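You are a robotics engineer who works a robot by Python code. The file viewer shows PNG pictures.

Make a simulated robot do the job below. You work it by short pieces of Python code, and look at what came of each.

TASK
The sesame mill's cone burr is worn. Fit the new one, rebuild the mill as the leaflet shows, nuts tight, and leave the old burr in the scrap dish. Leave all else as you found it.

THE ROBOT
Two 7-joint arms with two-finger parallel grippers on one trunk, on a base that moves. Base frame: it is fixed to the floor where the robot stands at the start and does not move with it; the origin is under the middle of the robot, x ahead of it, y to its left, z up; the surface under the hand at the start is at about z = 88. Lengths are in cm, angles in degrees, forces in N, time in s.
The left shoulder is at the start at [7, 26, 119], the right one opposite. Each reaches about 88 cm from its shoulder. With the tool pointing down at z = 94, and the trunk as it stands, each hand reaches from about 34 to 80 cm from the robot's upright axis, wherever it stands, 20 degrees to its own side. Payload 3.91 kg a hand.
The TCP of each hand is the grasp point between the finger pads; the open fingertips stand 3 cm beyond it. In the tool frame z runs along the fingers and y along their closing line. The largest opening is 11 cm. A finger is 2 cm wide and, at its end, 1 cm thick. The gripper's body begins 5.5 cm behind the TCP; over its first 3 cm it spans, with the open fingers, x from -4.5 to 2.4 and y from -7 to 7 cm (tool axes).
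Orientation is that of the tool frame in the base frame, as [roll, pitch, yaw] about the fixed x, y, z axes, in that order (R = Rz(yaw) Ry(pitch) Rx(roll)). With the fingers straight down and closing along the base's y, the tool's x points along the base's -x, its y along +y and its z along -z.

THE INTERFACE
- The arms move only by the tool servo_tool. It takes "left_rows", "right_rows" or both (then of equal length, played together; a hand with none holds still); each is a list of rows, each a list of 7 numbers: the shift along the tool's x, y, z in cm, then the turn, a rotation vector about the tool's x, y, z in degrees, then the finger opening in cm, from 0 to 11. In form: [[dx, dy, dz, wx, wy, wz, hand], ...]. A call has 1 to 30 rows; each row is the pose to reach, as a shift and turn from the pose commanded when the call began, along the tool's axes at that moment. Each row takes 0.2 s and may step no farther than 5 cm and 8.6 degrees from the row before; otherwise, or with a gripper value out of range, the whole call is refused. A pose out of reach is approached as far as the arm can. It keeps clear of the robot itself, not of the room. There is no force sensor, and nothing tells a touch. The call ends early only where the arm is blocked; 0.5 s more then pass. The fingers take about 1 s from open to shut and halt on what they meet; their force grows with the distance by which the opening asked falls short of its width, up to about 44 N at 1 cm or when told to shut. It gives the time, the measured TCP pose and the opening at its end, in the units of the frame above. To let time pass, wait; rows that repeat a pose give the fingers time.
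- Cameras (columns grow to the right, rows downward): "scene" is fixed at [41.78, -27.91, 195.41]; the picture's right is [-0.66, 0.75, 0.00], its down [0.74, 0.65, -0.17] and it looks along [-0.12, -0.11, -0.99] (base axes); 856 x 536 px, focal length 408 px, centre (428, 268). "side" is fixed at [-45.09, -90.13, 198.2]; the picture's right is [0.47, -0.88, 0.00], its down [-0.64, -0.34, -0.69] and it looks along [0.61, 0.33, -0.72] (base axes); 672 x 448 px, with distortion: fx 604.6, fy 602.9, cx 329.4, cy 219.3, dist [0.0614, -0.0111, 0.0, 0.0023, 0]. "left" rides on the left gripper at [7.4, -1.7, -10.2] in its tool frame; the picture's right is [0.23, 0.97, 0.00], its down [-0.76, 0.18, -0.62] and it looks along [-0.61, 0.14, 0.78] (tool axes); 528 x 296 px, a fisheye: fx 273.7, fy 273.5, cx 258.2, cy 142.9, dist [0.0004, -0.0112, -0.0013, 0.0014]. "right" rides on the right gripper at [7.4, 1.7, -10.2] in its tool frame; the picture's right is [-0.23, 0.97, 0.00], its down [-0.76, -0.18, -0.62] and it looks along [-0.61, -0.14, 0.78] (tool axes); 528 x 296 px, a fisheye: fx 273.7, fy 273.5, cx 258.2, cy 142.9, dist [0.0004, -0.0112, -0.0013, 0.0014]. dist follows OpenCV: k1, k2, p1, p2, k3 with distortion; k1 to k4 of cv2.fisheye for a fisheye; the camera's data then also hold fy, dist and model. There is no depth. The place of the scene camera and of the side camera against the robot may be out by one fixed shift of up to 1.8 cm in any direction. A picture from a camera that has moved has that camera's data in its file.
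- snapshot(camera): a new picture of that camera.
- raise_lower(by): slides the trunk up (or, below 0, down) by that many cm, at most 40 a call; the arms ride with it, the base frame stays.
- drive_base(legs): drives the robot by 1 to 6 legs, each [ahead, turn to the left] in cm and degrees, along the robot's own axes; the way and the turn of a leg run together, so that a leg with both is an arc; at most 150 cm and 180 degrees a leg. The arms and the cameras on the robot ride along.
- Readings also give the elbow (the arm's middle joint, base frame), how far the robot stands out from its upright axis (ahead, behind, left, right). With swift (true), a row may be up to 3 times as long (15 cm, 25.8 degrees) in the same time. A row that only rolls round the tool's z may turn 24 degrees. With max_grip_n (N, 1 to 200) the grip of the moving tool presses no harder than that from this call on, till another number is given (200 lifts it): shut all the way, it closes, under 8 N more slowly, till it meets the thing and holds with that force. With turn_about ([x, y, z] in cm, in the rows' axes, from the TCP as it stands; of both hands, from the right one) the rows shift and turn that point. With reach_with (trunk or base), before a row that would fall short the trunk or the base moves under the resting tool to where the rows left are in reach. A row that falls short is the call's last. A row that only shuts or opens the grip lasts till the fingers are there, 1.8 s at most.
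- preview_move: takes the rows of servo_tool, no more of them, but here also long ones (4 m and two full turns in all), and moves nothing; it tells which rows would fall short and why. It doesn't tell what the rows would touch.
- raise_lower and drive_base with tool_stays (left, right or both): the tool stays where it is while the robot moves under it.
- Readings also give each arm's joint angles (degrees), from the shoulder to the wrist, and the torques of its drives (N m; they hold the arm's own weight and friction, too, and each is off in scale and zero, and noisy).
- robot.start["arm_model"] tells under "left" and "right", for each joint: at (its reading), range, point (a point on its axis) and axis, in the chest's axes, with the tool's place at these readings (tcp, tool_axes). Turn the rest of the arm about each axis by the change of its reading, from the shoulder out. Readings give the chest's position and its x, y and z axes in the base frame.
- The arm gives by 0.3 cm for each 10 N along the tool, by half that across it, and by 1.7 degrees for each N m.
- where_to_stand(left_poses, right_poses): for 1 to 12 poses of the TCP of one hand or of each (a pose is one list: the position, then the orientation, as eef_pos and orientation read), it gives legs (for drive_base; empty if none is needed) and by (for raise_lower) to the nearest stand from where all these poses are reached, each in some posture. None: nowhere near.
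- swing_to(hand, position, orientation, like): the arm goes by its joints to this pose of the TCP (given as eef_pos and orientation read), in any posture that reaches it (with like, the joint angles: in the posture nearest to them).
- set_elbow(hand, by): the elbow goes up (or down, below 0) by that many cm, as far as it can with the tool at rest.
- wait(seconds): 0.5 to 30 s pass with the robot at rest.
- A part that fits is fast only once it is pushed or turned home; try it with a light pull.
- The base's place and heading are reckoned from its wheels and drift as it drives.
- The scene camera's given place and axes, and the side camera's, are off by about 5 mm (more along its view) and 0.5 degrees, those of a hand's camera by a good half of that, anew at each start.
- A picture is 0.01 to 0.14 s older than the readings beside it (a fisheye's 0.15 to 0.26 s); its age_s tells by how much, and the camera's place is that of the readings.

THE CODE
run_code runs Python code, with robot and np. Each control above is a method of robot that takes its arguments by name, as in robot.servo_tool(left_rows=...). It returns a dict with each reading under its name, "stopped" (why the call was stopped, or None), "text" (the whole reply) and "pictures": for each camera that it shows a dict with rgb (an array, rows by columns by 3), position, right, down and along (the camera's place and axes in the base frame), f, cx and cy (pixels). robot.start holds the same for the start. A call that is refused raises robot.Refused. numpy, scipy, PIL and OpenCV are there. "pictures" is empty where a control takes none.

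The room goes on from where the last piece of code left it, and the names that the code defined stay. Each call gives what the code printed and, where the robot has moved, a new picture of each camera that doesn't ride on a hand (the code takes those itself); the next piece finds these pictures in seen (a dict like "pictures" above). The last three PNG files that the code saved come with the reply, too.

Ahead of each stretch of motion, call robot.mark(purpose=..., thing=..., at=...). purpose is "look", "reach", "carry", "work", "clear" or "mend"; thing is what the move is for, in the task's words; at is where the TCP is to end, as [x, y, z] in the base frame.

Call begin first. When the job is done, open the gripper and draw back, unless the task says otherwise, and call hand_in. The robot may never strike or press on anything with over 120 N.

Request:
begin()

```text
The code runs in /workdir/runs/start0.
t: 0.0
left_eef_pos: [31.72, -0.55, 110.72]
left_orientation: [180.0, 0.0, -179.9]
left_gripper_width: 11.0
left_joint angles: [126.8, 0.5, -87.2, 123.6, -69.8, 31.5, -140.2]
left_joint torques: [14.32, 4.41, 6.33, -4.71, 0.11, -0.01, -0.14]
left_elbow: [37.07, 23.31, 141.84]
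right_eef_pos: [43.16, -49.72, 113.25]
right_orientation: [-180.0, -0.1, -180.0]
right_gripper_width: 10.97
right_joint angles: [-19.8, 132.4, 18.8, 104.9, -71.5, 36.1, 125.7]
right_joint torques: [17.7, 10.34, 5.78, -3.81, 0.19, -0.18, -0.11]
right_elbow: [18.64, -53.31, 142.75]
trunk travel left (down, up): [-70.0, 24.0]
robot x, y, heading: [0.03, -0.22, -0.1]
stands out: [48.5, 28.4, 32.3, 61.5]
chest position: [-0.02, -0.03, 118.88]
chest axes: [[1.0, 0.0, -0.0001], [0.0, 1.0, 0.0002], [0.0001, -0.0002, 1.0]]
at 0 s; pictures: scene, side
```

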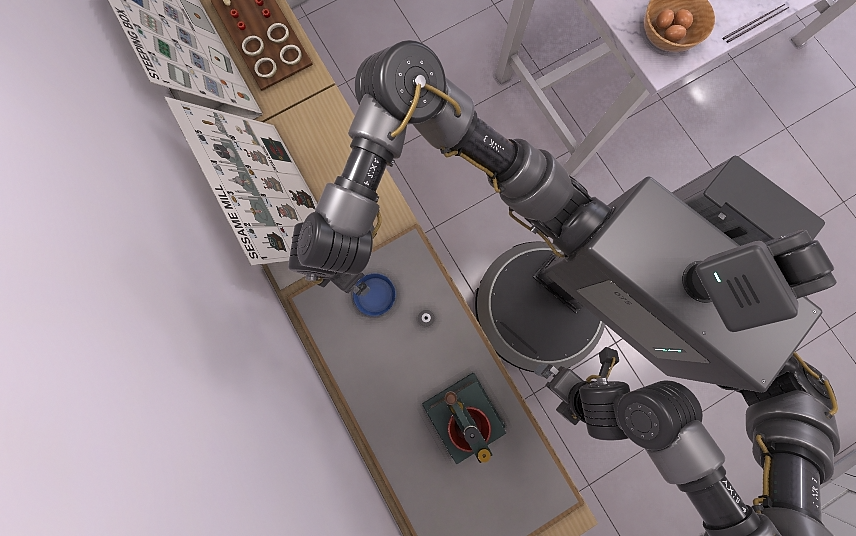

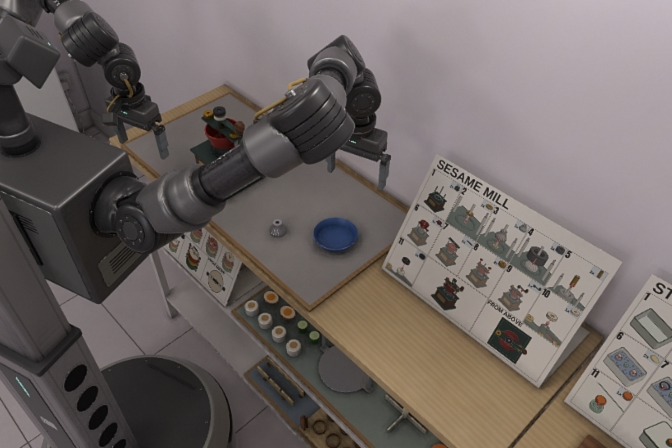

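```python
from PIL import Image
import cv2, os
print(os.getcwd())
print(robot.start.keys())
print(robot.start['arm_model'])
P={}
for c in ['scene','side','left','right']:
    r=robot.snapshot(camera=c)
    P[c]=r['pictures'][c]
    print(c,{k:v for k,v in P[c].items() if k!='rgb'})
def save(a,name,s=1,box=None):
    if isinstance(a,dict): a=a['rgb']
    a=np.asarray(a).astype(np.uint8)
    if box is not None: a=a[box[1]:box[3],box[0]:box[2]]
    if s!=1: a=cv2.resize(a,None,fx=s,fy=s,interpolation=cv2.INTER_CUBIC)
    Image.fromarray(a).save(name)
save(P['left'],'l.png',2);save(P['right'],'r.png',2)
save(P['side'],'leaf.png',5,(375,145,630,395))
```

```text
/workdir/runs/start0
dict_keys(['stopped', 'text', 't', 'left_eef_pos', 'left_orientation', 'left_gripper_width', 'left_joint angles', 'left_joint torques', 'left_elbow', 'right_eef_pos', 'right_orientation', 'right_gripper_width', 'right_joint angles', 'right_joint torques', 'right_elbow', 'trunk travel left (down, up)', 'robot x, y, heading', 'stands out', 'chest position', 'chest axes', 'pictures', 'arm_model'])
{'left': {'at': [126.77, 0.46, -87.21, 123.58, -69.8, 31.52, -140.15], 'range': [[-66.0, 170.0], [-23.0, 147.0], [-147.0, 147.0], [2.0, 144.0], [-84.0, 84.0], [-115.0, 115.0], [-172.0, 172.0]], 'point': [[6.98, 18.81, 0.0], [6.98, 26.04, 0.0], [16.08, 26.13, 6.8], [37.22, 23.25, 22.79], [28.53, 2.15, 17.58], [31.65, -0.45, 10.97], [31.65, -0.45, 5.47]], 'axis': [[0.0, -1.0, 0.0002], [-0.5987, 0.0002, 0.801], [-0.801, -0.0082, -0.5986], [0.5983, -0.0488, -0.7998], [-0.6548, 0.5456, -0.5231], [0.64, 0.7683, 0.0001], [-0.0004, 0.0002, 1.0]], 'slides': [False, False, False, False, False, False, False], 'tcp': [31.66, -0.45, -8.03], 'tool_axes': [[-1.0, -0.0009, -0.0004], [-0.0009, 1.0, -0.0002], [0.0004, -0.0002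, -1.0]]}, 'right': {'at': [-19.76, 132.43, 18.85, 104.94, -71.54, 36.06, 125.66], 'range': [[-66.0, 170.0], [-23.0, 147.0], [-147.0, 147.0], [2.0, 144.0], [-84.0, 84.0], [-115.0, 115.0], [-172.0, 172.0]], 'point': [[6.98, -18.75, 0.01], [6.98, -25.99, 0.01], [9.57, -34.37, 7.22], [18.63, -53.24, 23.75], [40.5, -45.97, 19.64], [43.16, -49.69, 13.37], [43.16, -49.69, 7.87]], 'axis': [[0.0, -1.0, 0.0002], [-0.9411, 0.0001, 0.338], [0.2281, -0.738, 0.6351], [-0.0679, 0.6387, 0.7665], [0.4707, -0.6569, 0.589], [0.8129, 0.5824, -0.0001], [0.0002, -0.0005, -1.0]], 'slides': [False, False, False, False, False, False, False], 'tcp': [43.16, -49.7, -5.63], 'tool_axes': [[-1.0, 0.0008, -0.0002], [0.0008, 1.0, -0.0005], [0.0002, -0.0005, -1.0]]}}
scene {'position': array([ 41.78, -27.91, 195.41]), 'right': array([-0.6601,  0.7512,  0.    ]), 'down': array([ 0.7409,  0.651 , -0.1652]), 'along': array([-0.1241, -0.109 , -0.9863]), 'f': 407.9, 'cx': 428.0, 'cy': 268.0, 'age_s': 0.119}
side {'position': array([-45.09, -90.13, 198.2 ]), 'right': array([ 0.469 , -0.8832,  0.    ]), 'down': array([-0.6363, -0.3379, -0.6935]), 'along': array([ 0.6125,  0.3253, -0.7204]), 'f': 604.6, 'cx': 329.4, 'cy': 219.3, 'fy': 602.9, 'dist': array([ 0.0614, -0.0111,  0.    ,  0.0023,  0.    ]), 'model': 'radial', 'age_s': 0.071}
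left {'position': array([ 24.21,  -2.24, 121.15]), 'right': array([-2.271e-01,  9.738e-01,  8.000e-04]), 'down': array([0.7621, 0.1771, 0.6228]), 'along': array([ 0.6065,  0.1421, -0.7823]), 'f': 273.7, 'cx': 258.2, 'cy': 142.9, 'fy': 273.5, 'dist': array([ 0.0004, -0.0112, -0.0013,  0.0014]), 'model': 'fisheye', 'age_s': 0.223}
right {'position': array([ 35.92, -48.03, 123.48]), 'right': array([ 2.278e-01,  9.738e-01, -7.000e-04]), 'down': array([ 0.7617, -0.1776,  0.6231]), 'along': array([ 0.6066, -0.1424, -0.7822]), 'f': 273.7, 'cx': 258.2, 'cy': 142.9, 'fy': 273.5, 'dist': array([ 0.0004, -0.0112, -0.0013,  0.0014]), 'model': 'fisheye', 'age_s': 0.174}
at 0 s; pictures: l.png, r.png, leaf.png
```

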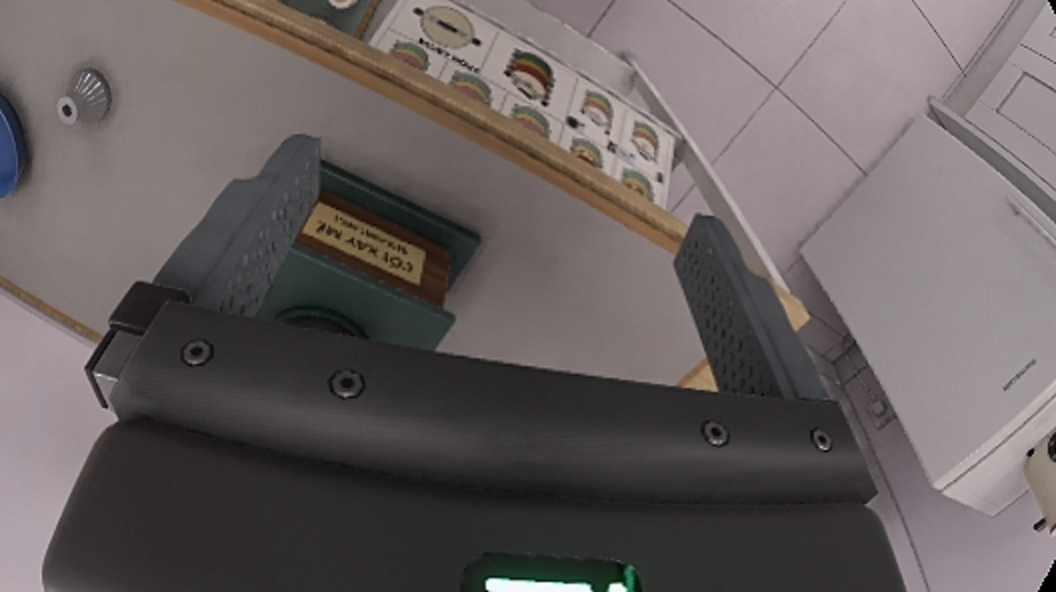

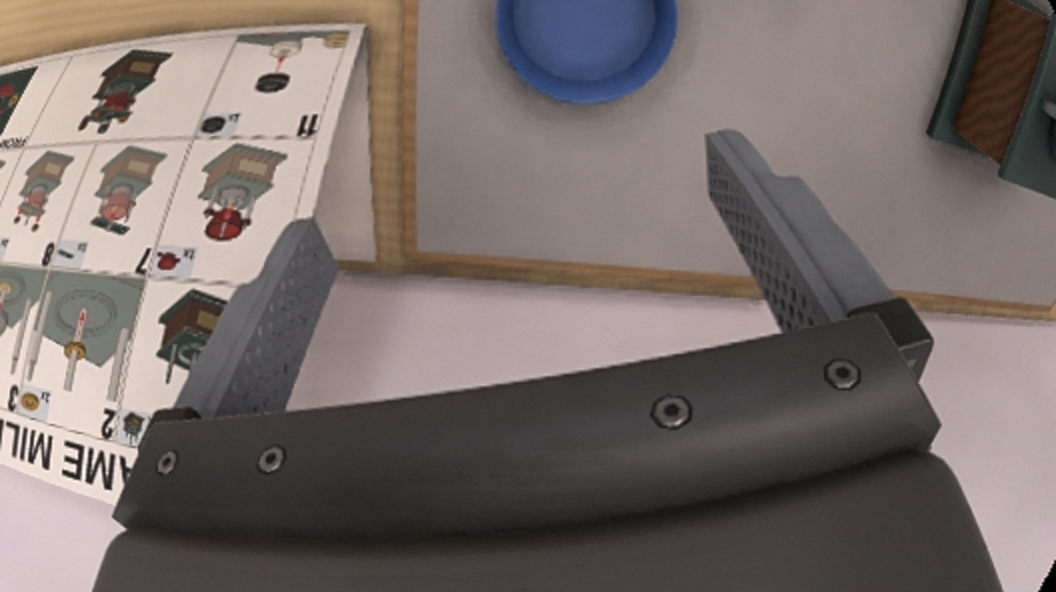

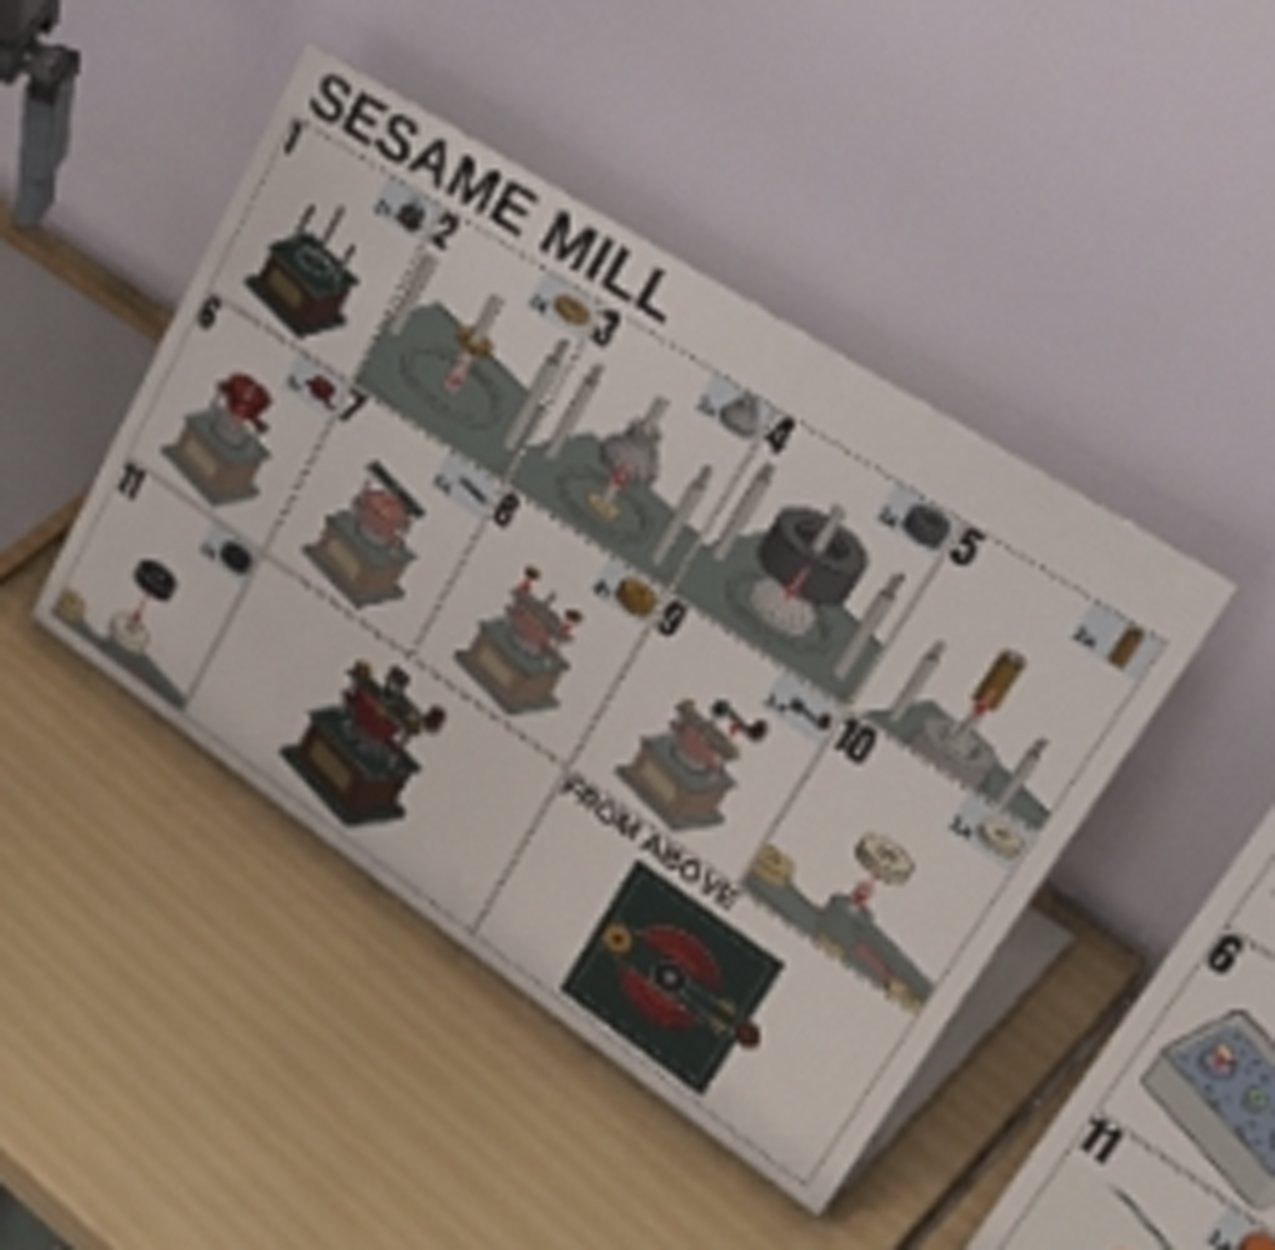

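```python
def avg(c,n=8):
    ps=[robot.snapshot(camera=c)['pictures'][c] for i in range(n)]
    p=dict(ps[-1]); p['rgb']=np.mean([q['rgb'].astype(float) for q in ps],0)
    return p
def save(a,name,s=1,box=None,g=1.0,rot=False):
    if isinstance(a,dict): a=a['rgb']
    a=np.asarray(a).astype(np.float32)
    if box is not None: a=a[box[1]:box[3],box[0]:box[2]]
    if s!=1: a=cv2.resize(a,None,fx=s,fy=s,interpolation=cv2.INTER_CUBIC)
    a=255*(np.clip(a,0,255)/255)**g
    if rot: a=a[::-1,::-1]
    Image.fromarray(np.clip(a,0,255).astype(np.uint8)).save(name)
for c in P: P[c]=avg(c)
P0=dict(P)
save(P['scene'],'a.png',9,(405,360,525,480),0.7)
save(P['side'],'b.png',9,(170,90,280,190),0.7)
save(P['right'],'c.png',6,(0,0,200,240),0.9,True)
```

```text
at 0 s; pictures: a.png, b.png, c.png
```

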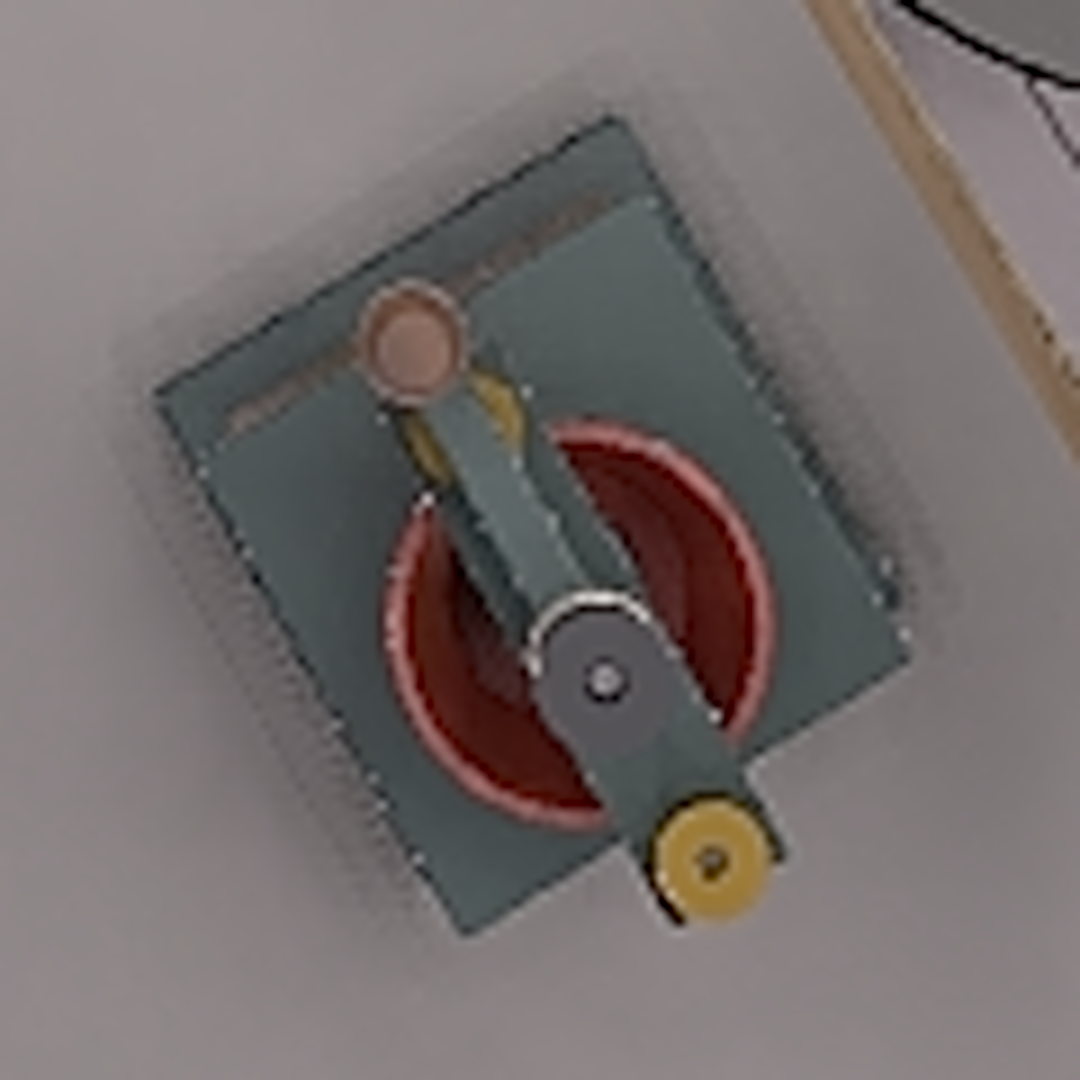

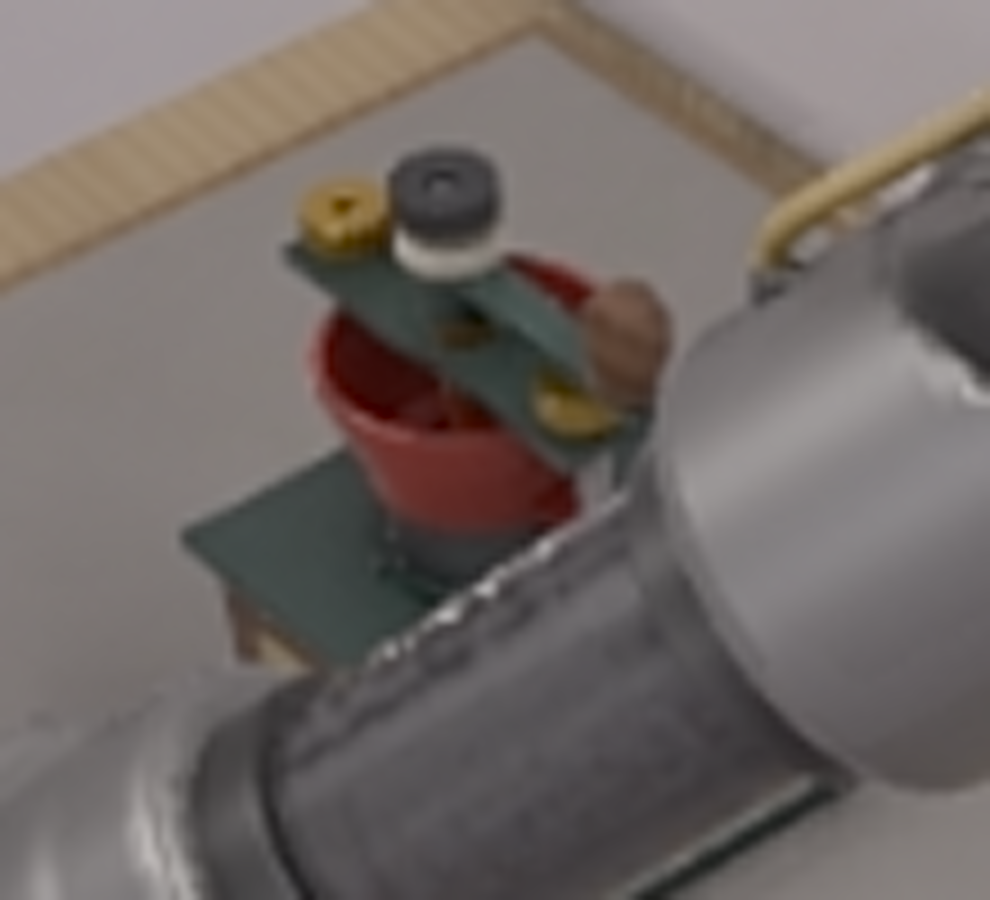

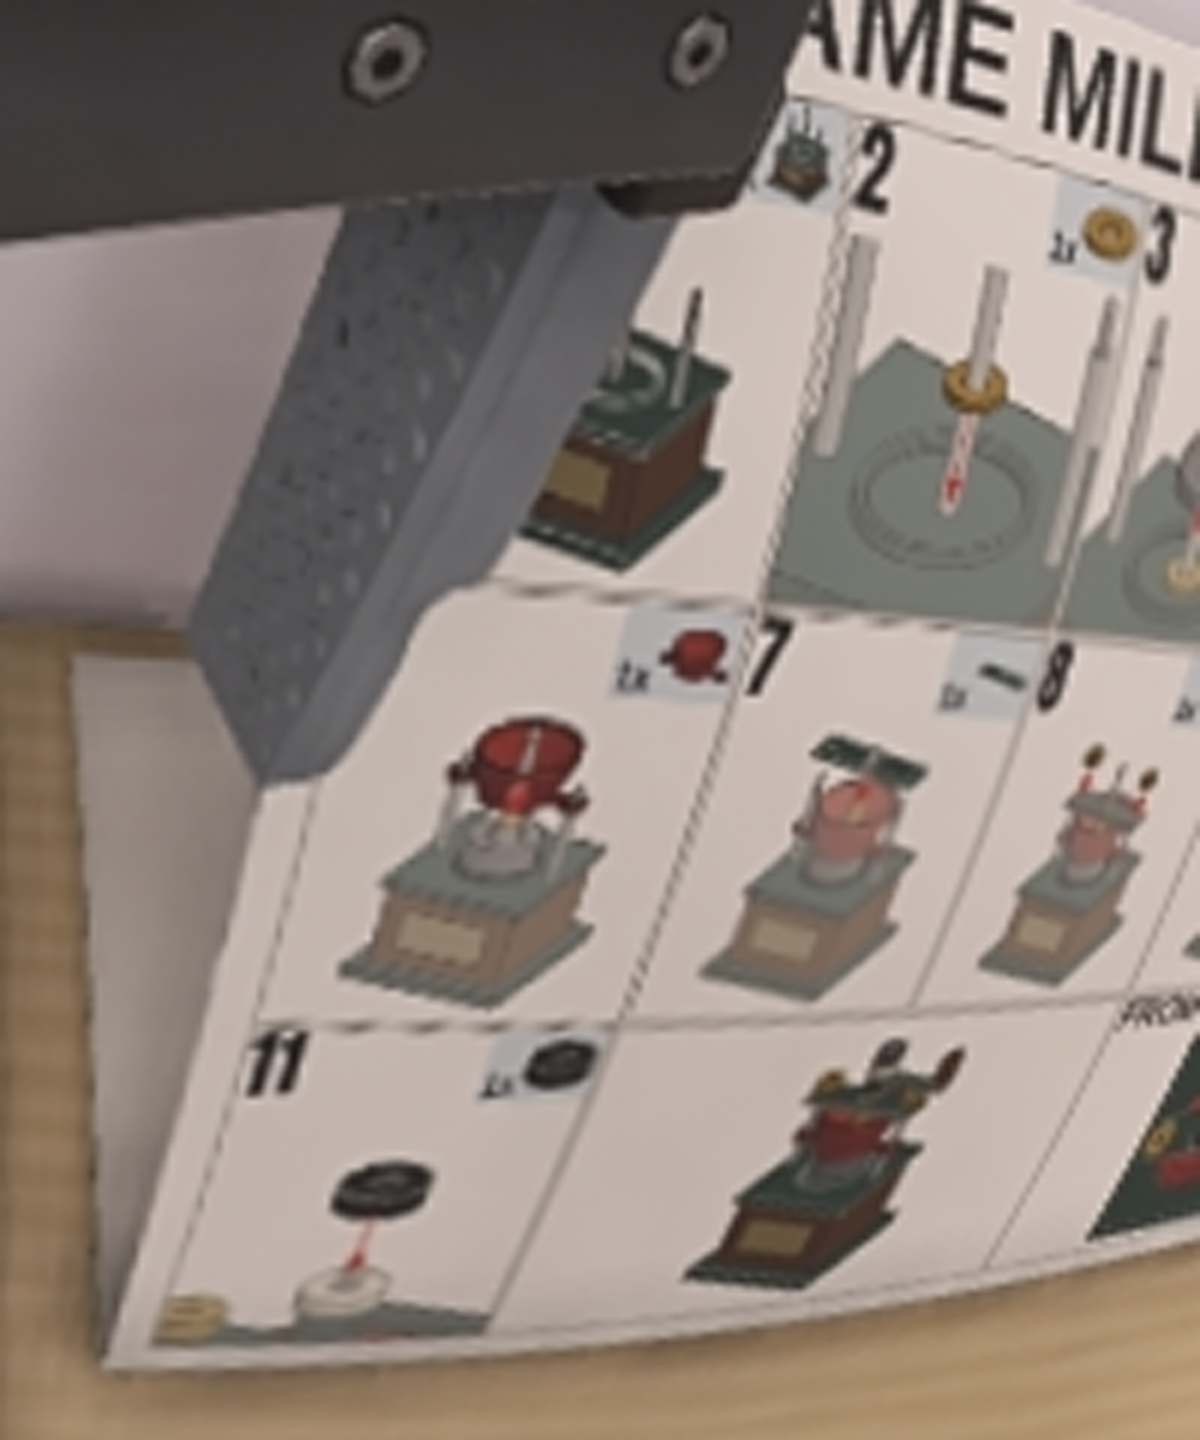

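```python
def ray(p,u,v):
    m=p.get('model')
    K=np.array([[p['f'],0,p['cx']],[0,p.get('fy',p['f']),p['cy']],[0,0,1.]])
    pt=np.array([[[u,v]]],float)
    if m=='fisheye': x,y=cv2.fisheye.undistortPoints(pt,K,np.array(p['dist'],float))[0,0]
    elif m=='radial': x,y=cv2.undistortPoints(pt,K,np.array(p['dist'],float))[0,0]
    else: x,y=(u-p['cx'])/p['f'],(v-p['cy'])/p['f']
    d=x*p['right']+y*p['down']+p['along']
    return d/np.linalg.norm(d)
def proj(p,X):
    X=np.atleast_2d(np.array(X,float))-p['position']
    c=np.stack([X@p['right'],X@p['down'],X@p['along']],-1)
    m=p.get('model'); fx=p['f']; fy=p.get('fy',fx)
    if m=='fisheye':
        r=np.hypot(c[:,0],c[:,1]); th=np.arctan2(r,c[:,2]); k=p['dist']
        td=th*(1+k[0]*th**2+k[1]*th**4+k[2]*th**6+k[3]*th**8)
        x=c[:,0]/np.maximum(r,1e-9)*td; y=c[:,1]/np.maximum(r,1e-9)*td
    else:
        x=c[:,0]/c[:,2]; y=c[:,1]/c[:,2]
        if m=='radial':
            k1,k2,p1,p2,k3=p['dist']; r2=x*x+y*y; f=1+k1*r2+k2*r2**2+k3*r2**3
            x,y=x*f+2*p1*x*y+p2*(r2+2*x*x), y*f+p1*(r2+2*y*y)+2*p2*x*y
    return np.stack([fx*x+p['cx'],fy*y+p['cy']],-1)
def atz(p,u,v,z):
    d=ray(p,u,v); return p['position']+d*(z-p['position'][2])/d[2]
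def tri(*obs):
    A=np.zeros((3,3));b=np.zeros(3);L=[]
    for p,u,v in obs:
        d=ray(p,u,v);M=np.eye(3)-np.outer(d,d);A+=M;b+=M@p['position'];L.append((M,p['position']))
    X=np.linalg.solve(A,b)
    return X,[round(float(np.linalg.norm(M@(X-o))),2) for M,o in L]
np.set_printoptions(precision=2,suppress=True)
def rect(p,src,name,W=1800,H=1250,g=0.8):
    M=cv2.getPerspectiveTransform(np.float32(src),np.float32([[0,0],[W,0],[W,H],[0,H]]))
    a=cv2.warpPerspective(p['rgb'].astype(np.float32),M,(W,H),flags=cv2.INTER_LANCZOS4)
    save(a,name,g=g)
rect(P['side'],[[436.5,153.5],[622.5,262],[538.5,388],[381.5,267.5]],'a.png')
rect(P['scene'],[[251,265],[165,97],[274,125],[345,255]],'b.png')
save(P['scene'],'c.png',8,(340,260,460,345),0.8)
```

```text
at 0 s; pictures: a.png, b.png, c.png
```

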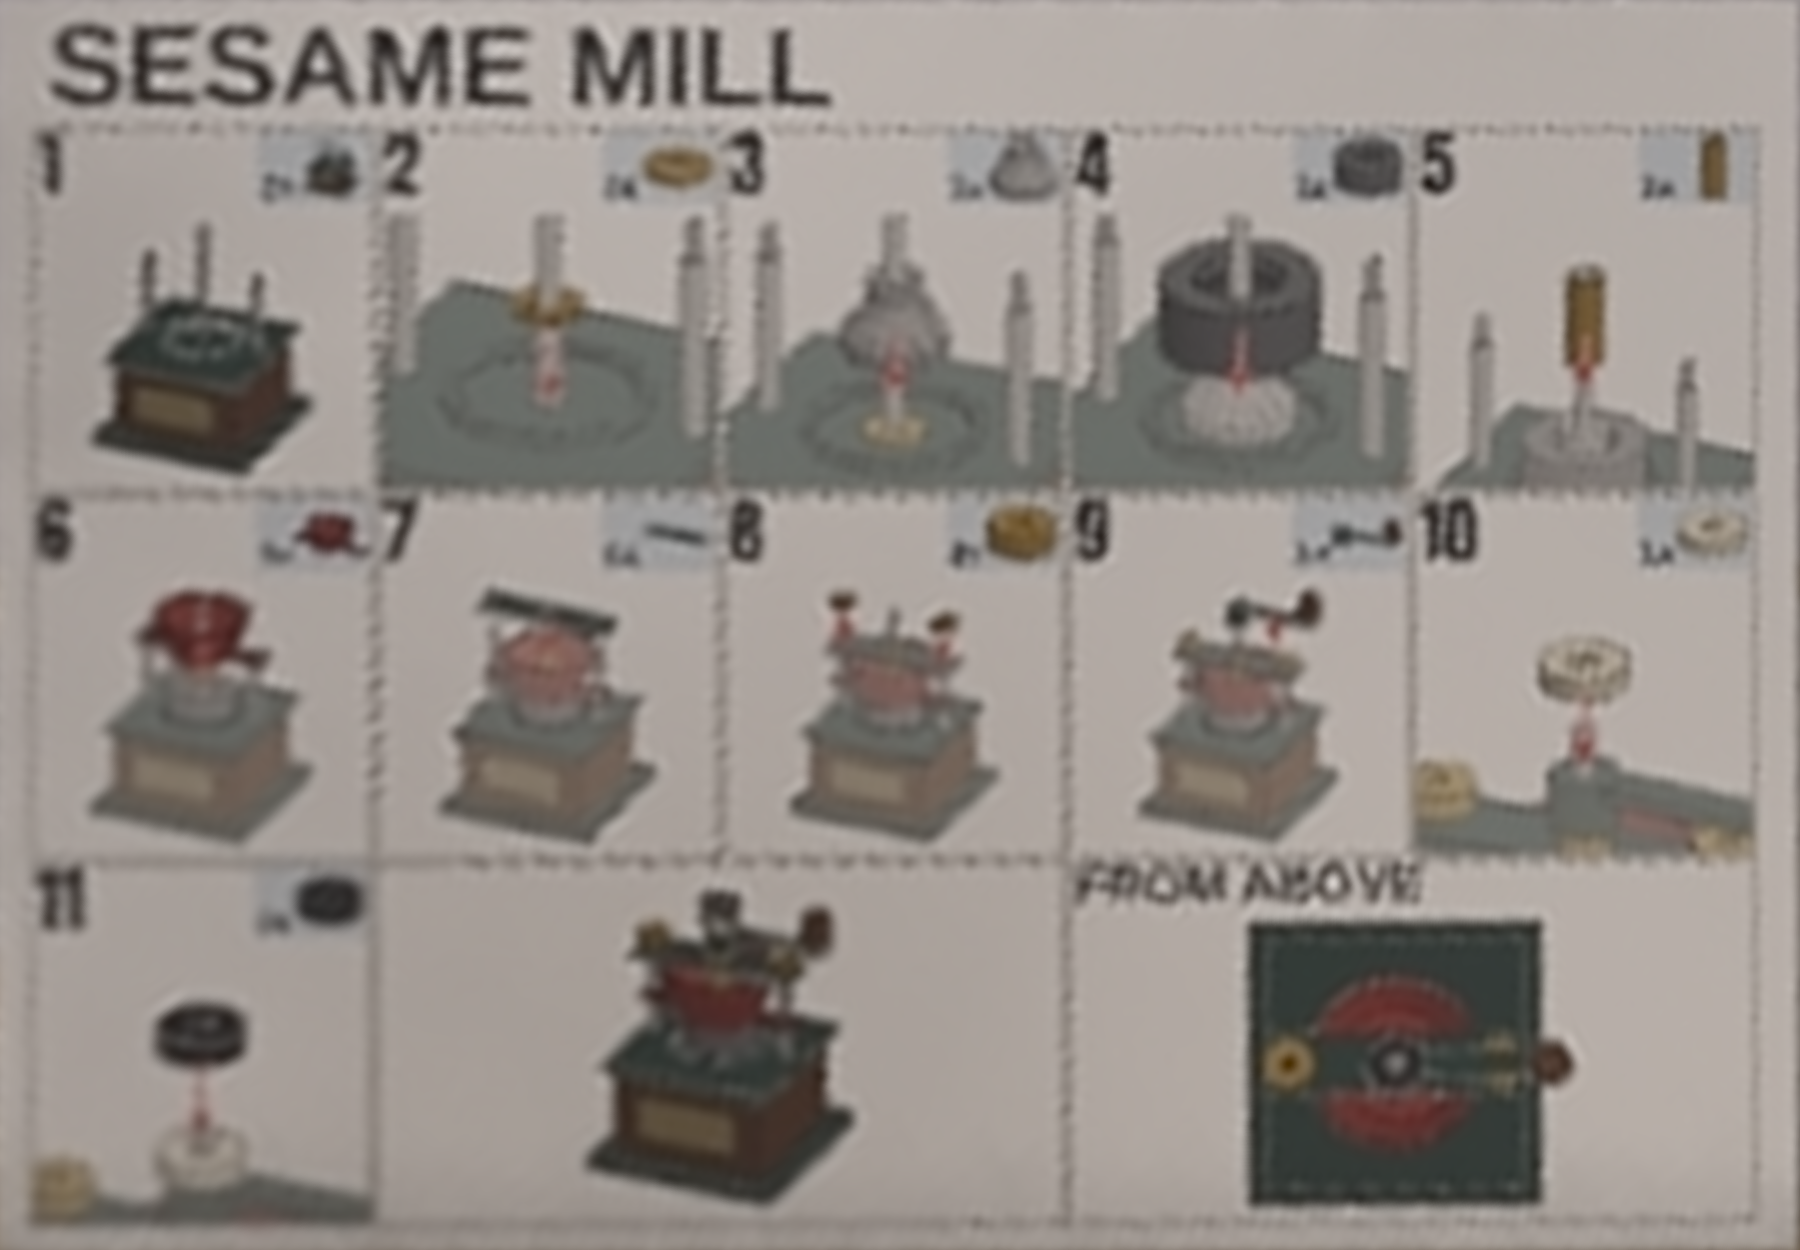

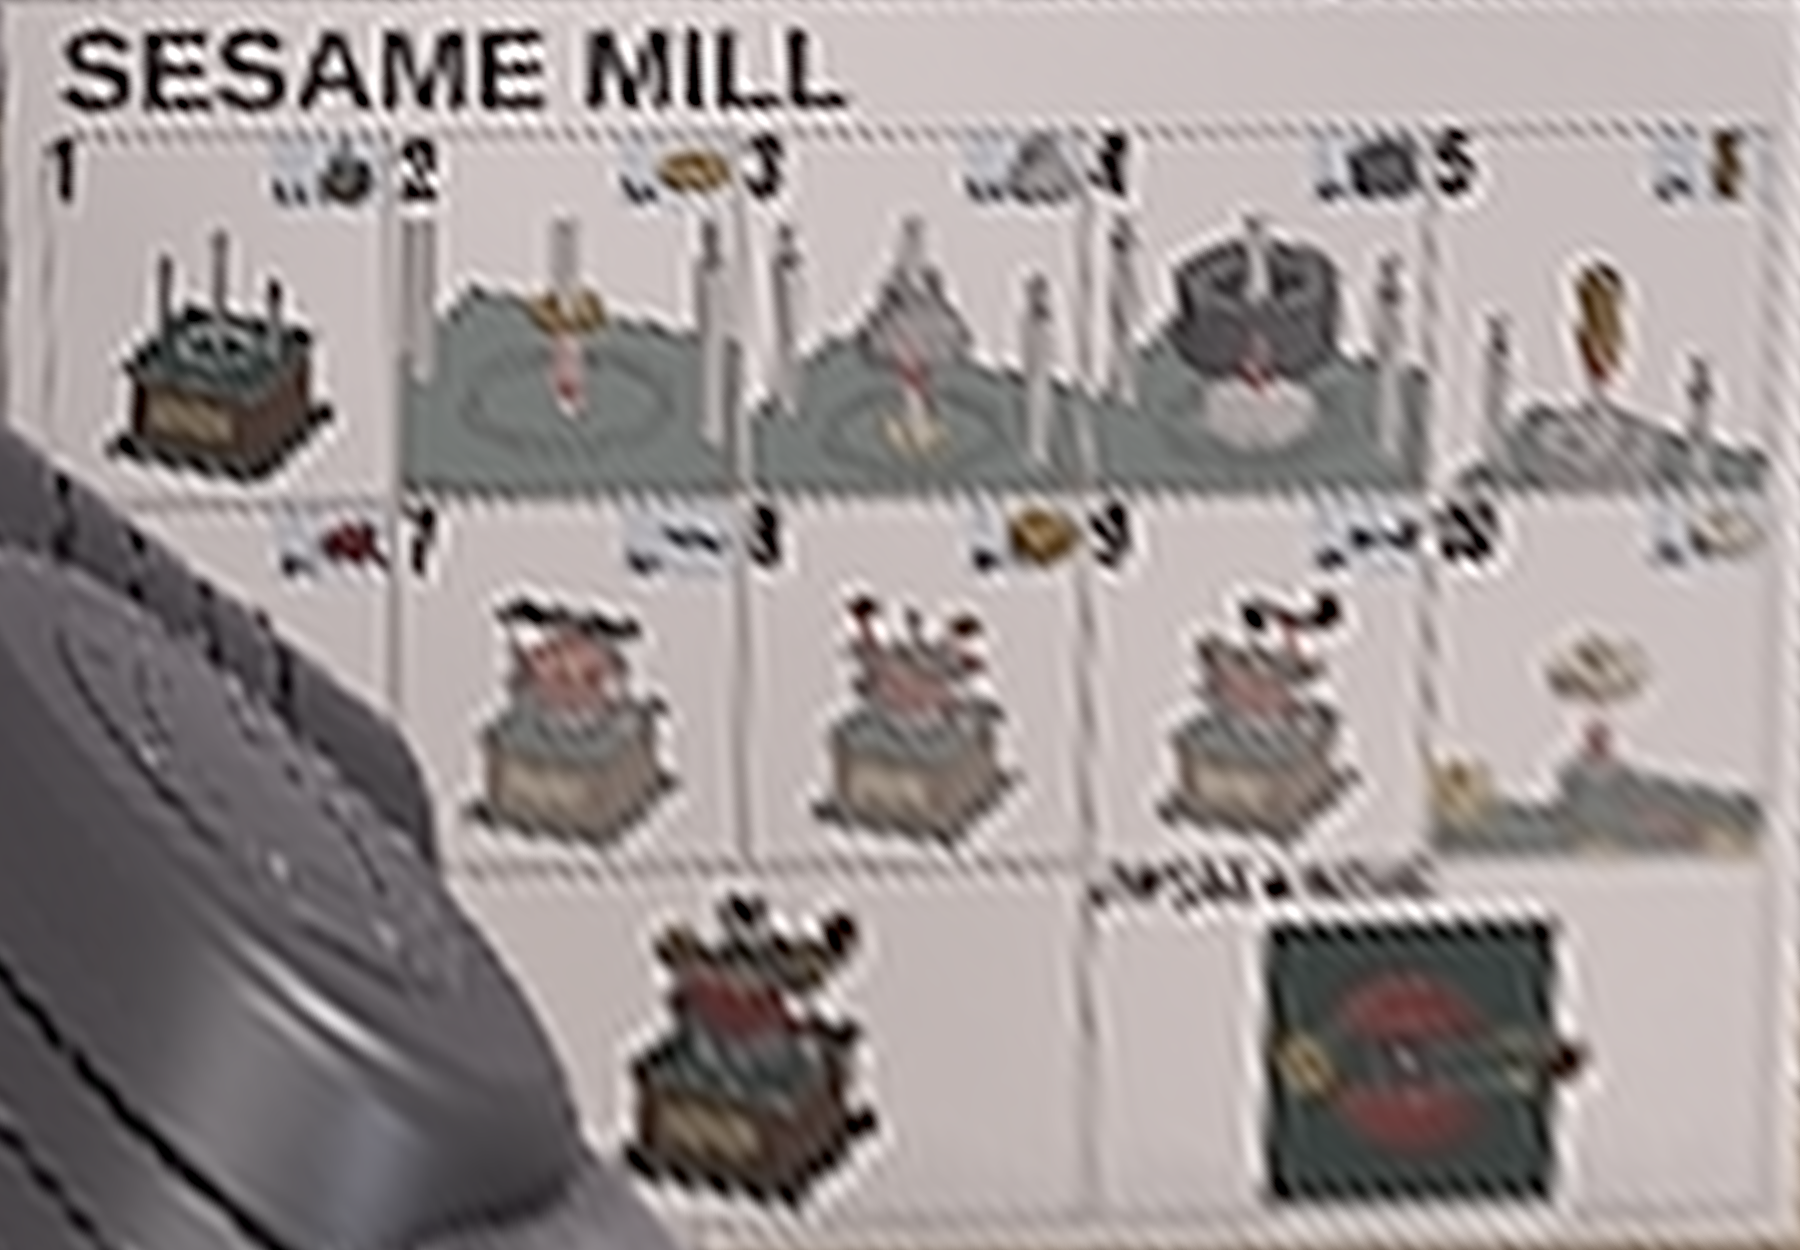

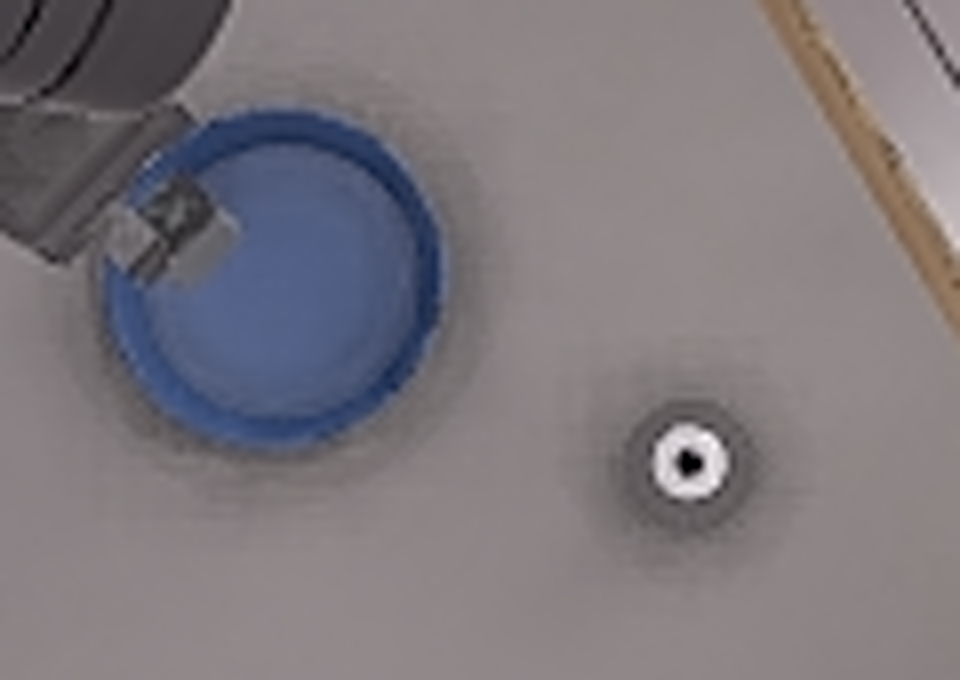

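```python
S,D,L,R=P['scene'],P['side'],P['left'],P['right']
print('top nut',tri((S,472.1,435.6),(D,219.1,110.2)))
print('nutL',tri((S,484.1,455.8),(D,208.3,112.8)))
print('knob',tri((S,450.8,398.4),(D,240.2,123.9)))
print('burr',tri((S,426.25,317.75),(D,277,222.5)), tri((S,426.25,317.75),(L,33.5,55)),tri((D,277,222.5),(L,33.5,55)))
print('topcorner',tri((S,405+908/9,360+655/9),(D,170+182/9,90+540/9)),tri((S,405+908/9,360+655/9),(L,227.5,158)))
print('dish',tri((S,374.3,295),(D,335.5,233)))
for n,(u,v) in dict(base1=(615,115),base2=(155,395),base3=(900,600)).items(): print(n,atz(S,405+u/9,360+v/9,89))
for n,(u,v) in dict(mat1=(416,229),mat2=(291,299),mat3=(578,503)).items(): print(n,atz(S,u,v,88))
save(L,'a.png',5,(0,0,264,200),0.8,True)
save(R,'b.png',5,(330,0,528,160),0.7,True)
save(D,'c.png',10,(255,205,365,265),0.8)
```

```text
top nut (array([ 50.72,  -8.39, 109.32]), [0.07, 0.07])
nutL (array([ 52.52,  -3.14, 105.58]), [0.11, 0.11])
knob (array([ 48.1 , -16.36, 109.74]), [0.11, 0.11])
burr (array([ 38.58, -31.28,  91.64]), [0.02, 0.02]) (array([ 38.65, -31.26,  91.86]), [0.05, 0.05]) (array([ 38.64, -31.29,  91.73]), [0.11, 0.11])
topcorner (array([46.47, -0.11, 96.57]), [0.13, 0.13]) (array([46.27, -0.49, 96.9 ]), [0.4, 0.4])
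dish (array([ 42.97, -45.13,  90.73]), [0.09, 0.09])
base1 [ 41.04 -13.25  89.  ]
base2 [ 55.28 -17.97  89.  ]
base3 [45.78  1.06 89.  ]
mat1 [ 22.35 -49.31  88.  ]
mat2 [ 58.33 -61.44  88.  ]
mat3 [47.74 25.95 88.  ]
at 0 s; pictures: a.png, b.png, c.png
```

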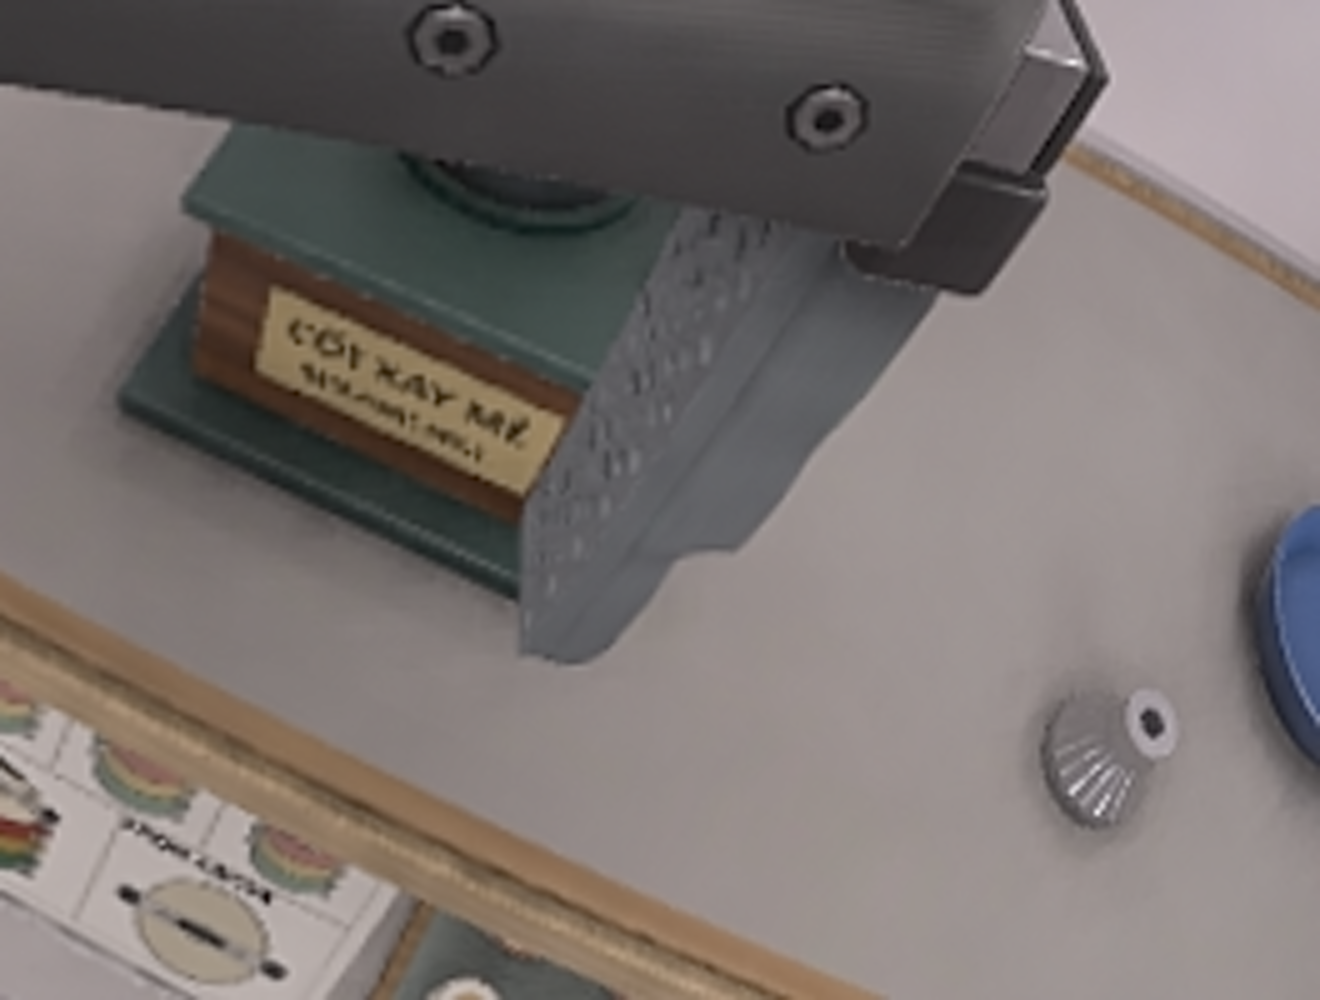

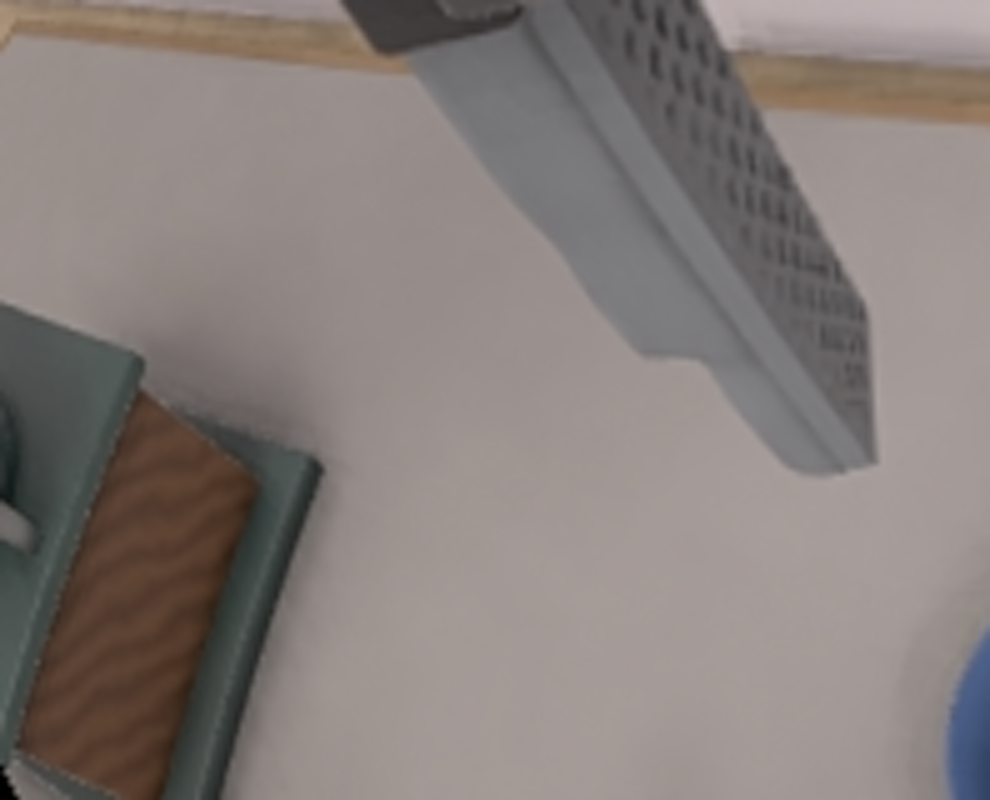

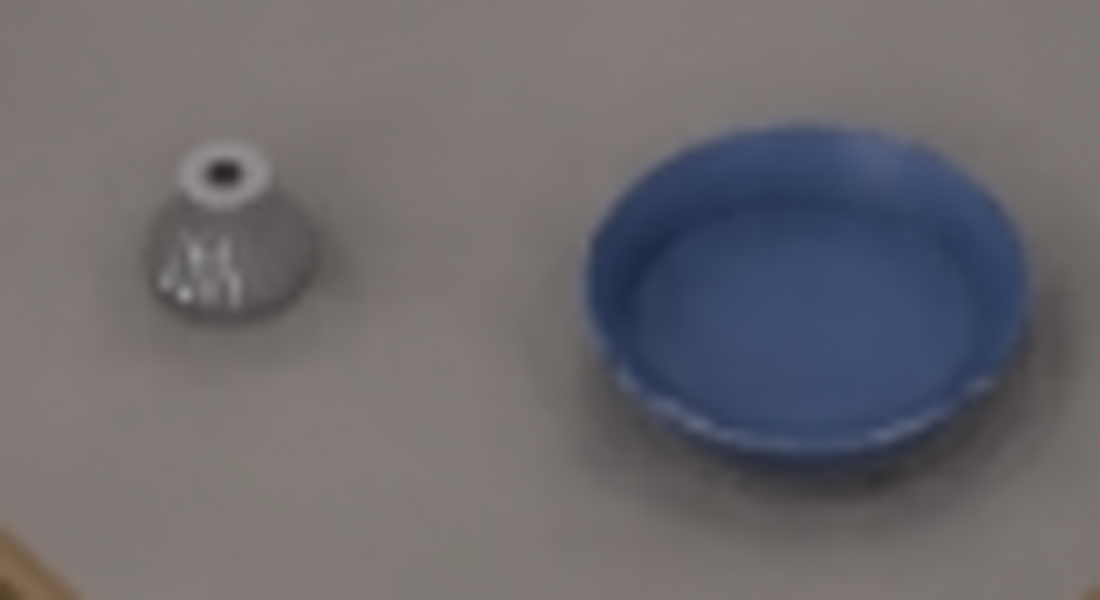

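```python
import time,datetime
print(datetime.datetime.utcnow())
from scipy.spatial.transform import Rotation as Rot, Slerp
from scipy.optimize import least_squares
def T_of(pos,rpy):
    T=np.eye(4);T[:3,:3]=Rot.from_euler('xyz',rpy,degrees=True).as_matrix();T[:3,3]=pos;return T
def meas(r,h): return T_of(r[h+'_eef_pos'],r[h+'_orientation'])
def Tcam(p):
    T=np.eye(4);T[:3,0]=p['right'];T[:3,1]=p['down'];T[:3,2]=p['along'];T[:3,3]=p['position'];return T
r=robot.snapshot(camera='left');print(r['text'])
np.set_printoptions(precision=4,suppress=True)
for h in ['left','right']:
    r=robot.snapshot(camera=h)
    print(np.linalg.inv(meas(r,h))@Tcam(r['pictures'][h]))
np.set_printoptions(precision=2,suppress=True)
def view(p,name,box=None,s=4,g=0.8,pts=None,lines=None,grid=10):
    a=p['rgb'].astype(np.float32)
    if box is None: box=(0,0,a.shape[1],a.shape[0])
    box=[int(max(0,box[0])),int(max(0,box[1])),int(min(a.shape[1],box[2])),int(min(a.shape[0],box[3]))]
    a=a[box[1]:box[3],box[0]:box[2]]
    a=cv2.resize(a,None,fx=s,fy=s,interpolation=cv2.INTER_CUBIC)
    a=np.ascontiguousarray((255*(np.clip(a,0,255)/255)**g).astype(np.uint8))
    f=lambda q:(int(round(((q[0]-box[0]+.5)*s-.5)*16)),int(round(((q[1]-box[1]+.5)*s-.5)*16)))
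    if grid:
        for u in range(-(-box[0]//grid)*grid,box[2],grid):
            x=f((u,0))[0]//16;cv2.line(a,(x,0),(x,8),(0,255,255),1)
            if u%(2*grid)==0 or s*grid>50: cv2.putText(a,str(u),(x-12,22),0,0.42,(0,255,255),1)
        for v in range(-(-box[1]//grid)*grid,box[3],grid):
            y=f((0,v))[1]//16;cv2.line(a,(0,y),(8,y),(0,255,255),1)
            if v%(2*grid)==0 or s*grid>50: cv2.putText(a,str(v),(10,y+4),0,0.42,(0,255,255),1)
    if pts is not None:
        for q in proj(p,pts): cv2.circle(a,f(q),40,(255,0,255),-1,cv2.LINE_AA,4)
    for l in (lines or []):
        q=np.array([f(x) for x in proj(p,l)],np.int32)
        cv2.polylines(a,[q],False,(0,255,0),1,cv2.LINE_AA,4)
    if name: Image.fromarray(a).save(name)
    return a
def tp(T,X): return np.atleast_2d(X)@T[:3,:3].T+T[:3,3]
def fing(T,w):
    return [tp(T,[[1,sg*w/2,-3],[1,sg*w/2,3],[-1,sg*w/2,3],[-1,sg*w/2,-3]]) for sg in(1,-1)]
r=robot.snapshot(camera='left')
T=meas(r,'left')
view(L,'a.png',(70,50,220,190),7,lines=fing(T,11))
view(L,'b.png',(300,90,450,230),7,lines=fing(T,11))
```

```text
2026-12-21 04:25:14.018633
taken
Traceback (most recent call last):
  File "code5", line 15, in <module>
    print(np.linalg.inv(meas(r,h))@Tcam(r['pictures'][h]))
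                        ~~~~^^^^^
  File "code5", line 8, in meas
    def meas(r,h): return T_of(r[h+'_eef_pos'],r[h+'_orientation'])
                               ~^^^^^^^^^^^^^^
KeyError: 'left_eef_pos'
at 0 s; pictures: none, as the robot has not moved
```

```python
np.set_printoptions(precision=4,suppress=True)
for h in ['left','right']:
    print(np.linalg.inv(meas(robot.start,h))@Tcam(P[h]))
    print(robot.start[h+'_eef_pos'],robot.start[h+'_orientation'])
np.set_printoptions(precision=2,suppress=True)
def view(p,name,box=None,s=4,g=0.8,pts=None,lines=None,grid=10):
    a=p['rgb'].astype(np.float32)
    if box is None: box=(0,0,a.shape[1],a.shape[0])
    box=[int(max(0,box[0])),int(max(0,box[1])),int(min(a.shape[1],box[2])),int(min(a.shape[0],box[3]))]
    a=a[box[1]:box[3],box[0]:box[2]]
    a=cv2.resize(a,None,fx=s,fy=s,interpolation=cv2.INTER_CUBIC)
    a=np.ascontiguousarray((255*(np.clip(a,0,255)/255)**g).astype(np.uint8))
    f=lambda q:(int(round(((q[0]-box[0]+.5)*s-.5)*16)),int(round(((q[1]-box[1]+.5)*s-.5)*16)))
    if grid:
        for u in range(-(-box[0]//grid)*grid,box[2],grid):
            x=f((u,0))[0]//16;cv2.line(a,(x,0),(x,8),(0,255,255),1)
            if u%(2*grid)==0 or s*grid>50: cv2.putText(a,str(u),(x-12,22),0,0.42,(0,255,255),1)
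        for v in range(-(-box[1]//grid)*grid,box[3],grid):
            y=f((0,v))[1]//16;cv2.line(a,(0,y),(8,y),(0,255,255),1)
            if v%(2*grid)==0 or s*grid>50: cv2.putText(a,str(v),(10,y+4),0,0.42,(0,255,255),1)
    if pts is not None:
        for q in proj(p,pts): cv2.circle(a,f(q),40,(255,0,255),-1,cv2.LINE_AA,4)
    for l in (lines or []):
        q=np.array([f(x) for x in proj(p,l)],np.int32)
        cv2.polylines(a,[q],False,(0,255,0),1,cv2.LINE_AA,4)
    if name: Image.fromarray(a).save(name)
    return a
def tp(T,X): return np.atleast_2d(X)@T[:3,:3].T+T[:3,3]
def fing(T,w):
    return [tp(T,[[1,sg*w/2,-3],[1,sg*w/2,0],[1,sg*w/2,3],[-1,sg*w/2,3],[-1,sg*w/2,0],[-1,sg*w/2,-3]]) for sg in(1,-1)]
T=meas(robot.start,'left')
view(L,'a.png',(70,50,220,190),7,lines=fing(T,11))
view(L,'b.png',(300,90,450,230),7,lines=fing(T,11))
print(robot.preview_move(left_rows=[[-19,-8,-6,0,0,0,6]]))
```

```text
[[  0.2254  -0.7624  -0.6067   7.5129]
 [  0.9742   0.1758   0.141   -1.6769]
 [ -0.0008  -0.6228   0.7823 -10.43  ]
 [  0.       0.       0.       1.    ]]
[31.72, -0.55, 110.72] [180.0, 0.0, -179.9]
[[ -0.2278  -0.7606  -0.608    7.2578]
 [  0.9738  -0.1776  -0.1424   1.69  ]
 [  0.0003  -0.6244   0.7811 -10.2173]
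 [  0.       0.       0.       1.    ]]
[43.16, -49.72, 113.25] [-180.0, -0.1, -180.0]
{'stopped': None, 'text': "left hand would fall short: row 1 (row 1: the arm would meet the robot's body; short by 2.2 cm and 0.0 degrees; the last pose is in reach with the trunk moved by 5.0 cm; with reach_with the robot looks for a place from which the rows are in reach)", 'left hand would fall short': "row 1 (row 1: the arm would meet the robot's body; short by 2.2 cm and 0.0 degrees; the last pose is in reach with the trunk moved by 5.0 cm; with reach_with the robot looks for a place from which the rows are in reach)", 'pictures': {}}
at 0 s; pictures: scene, side, a.png, b.png
```

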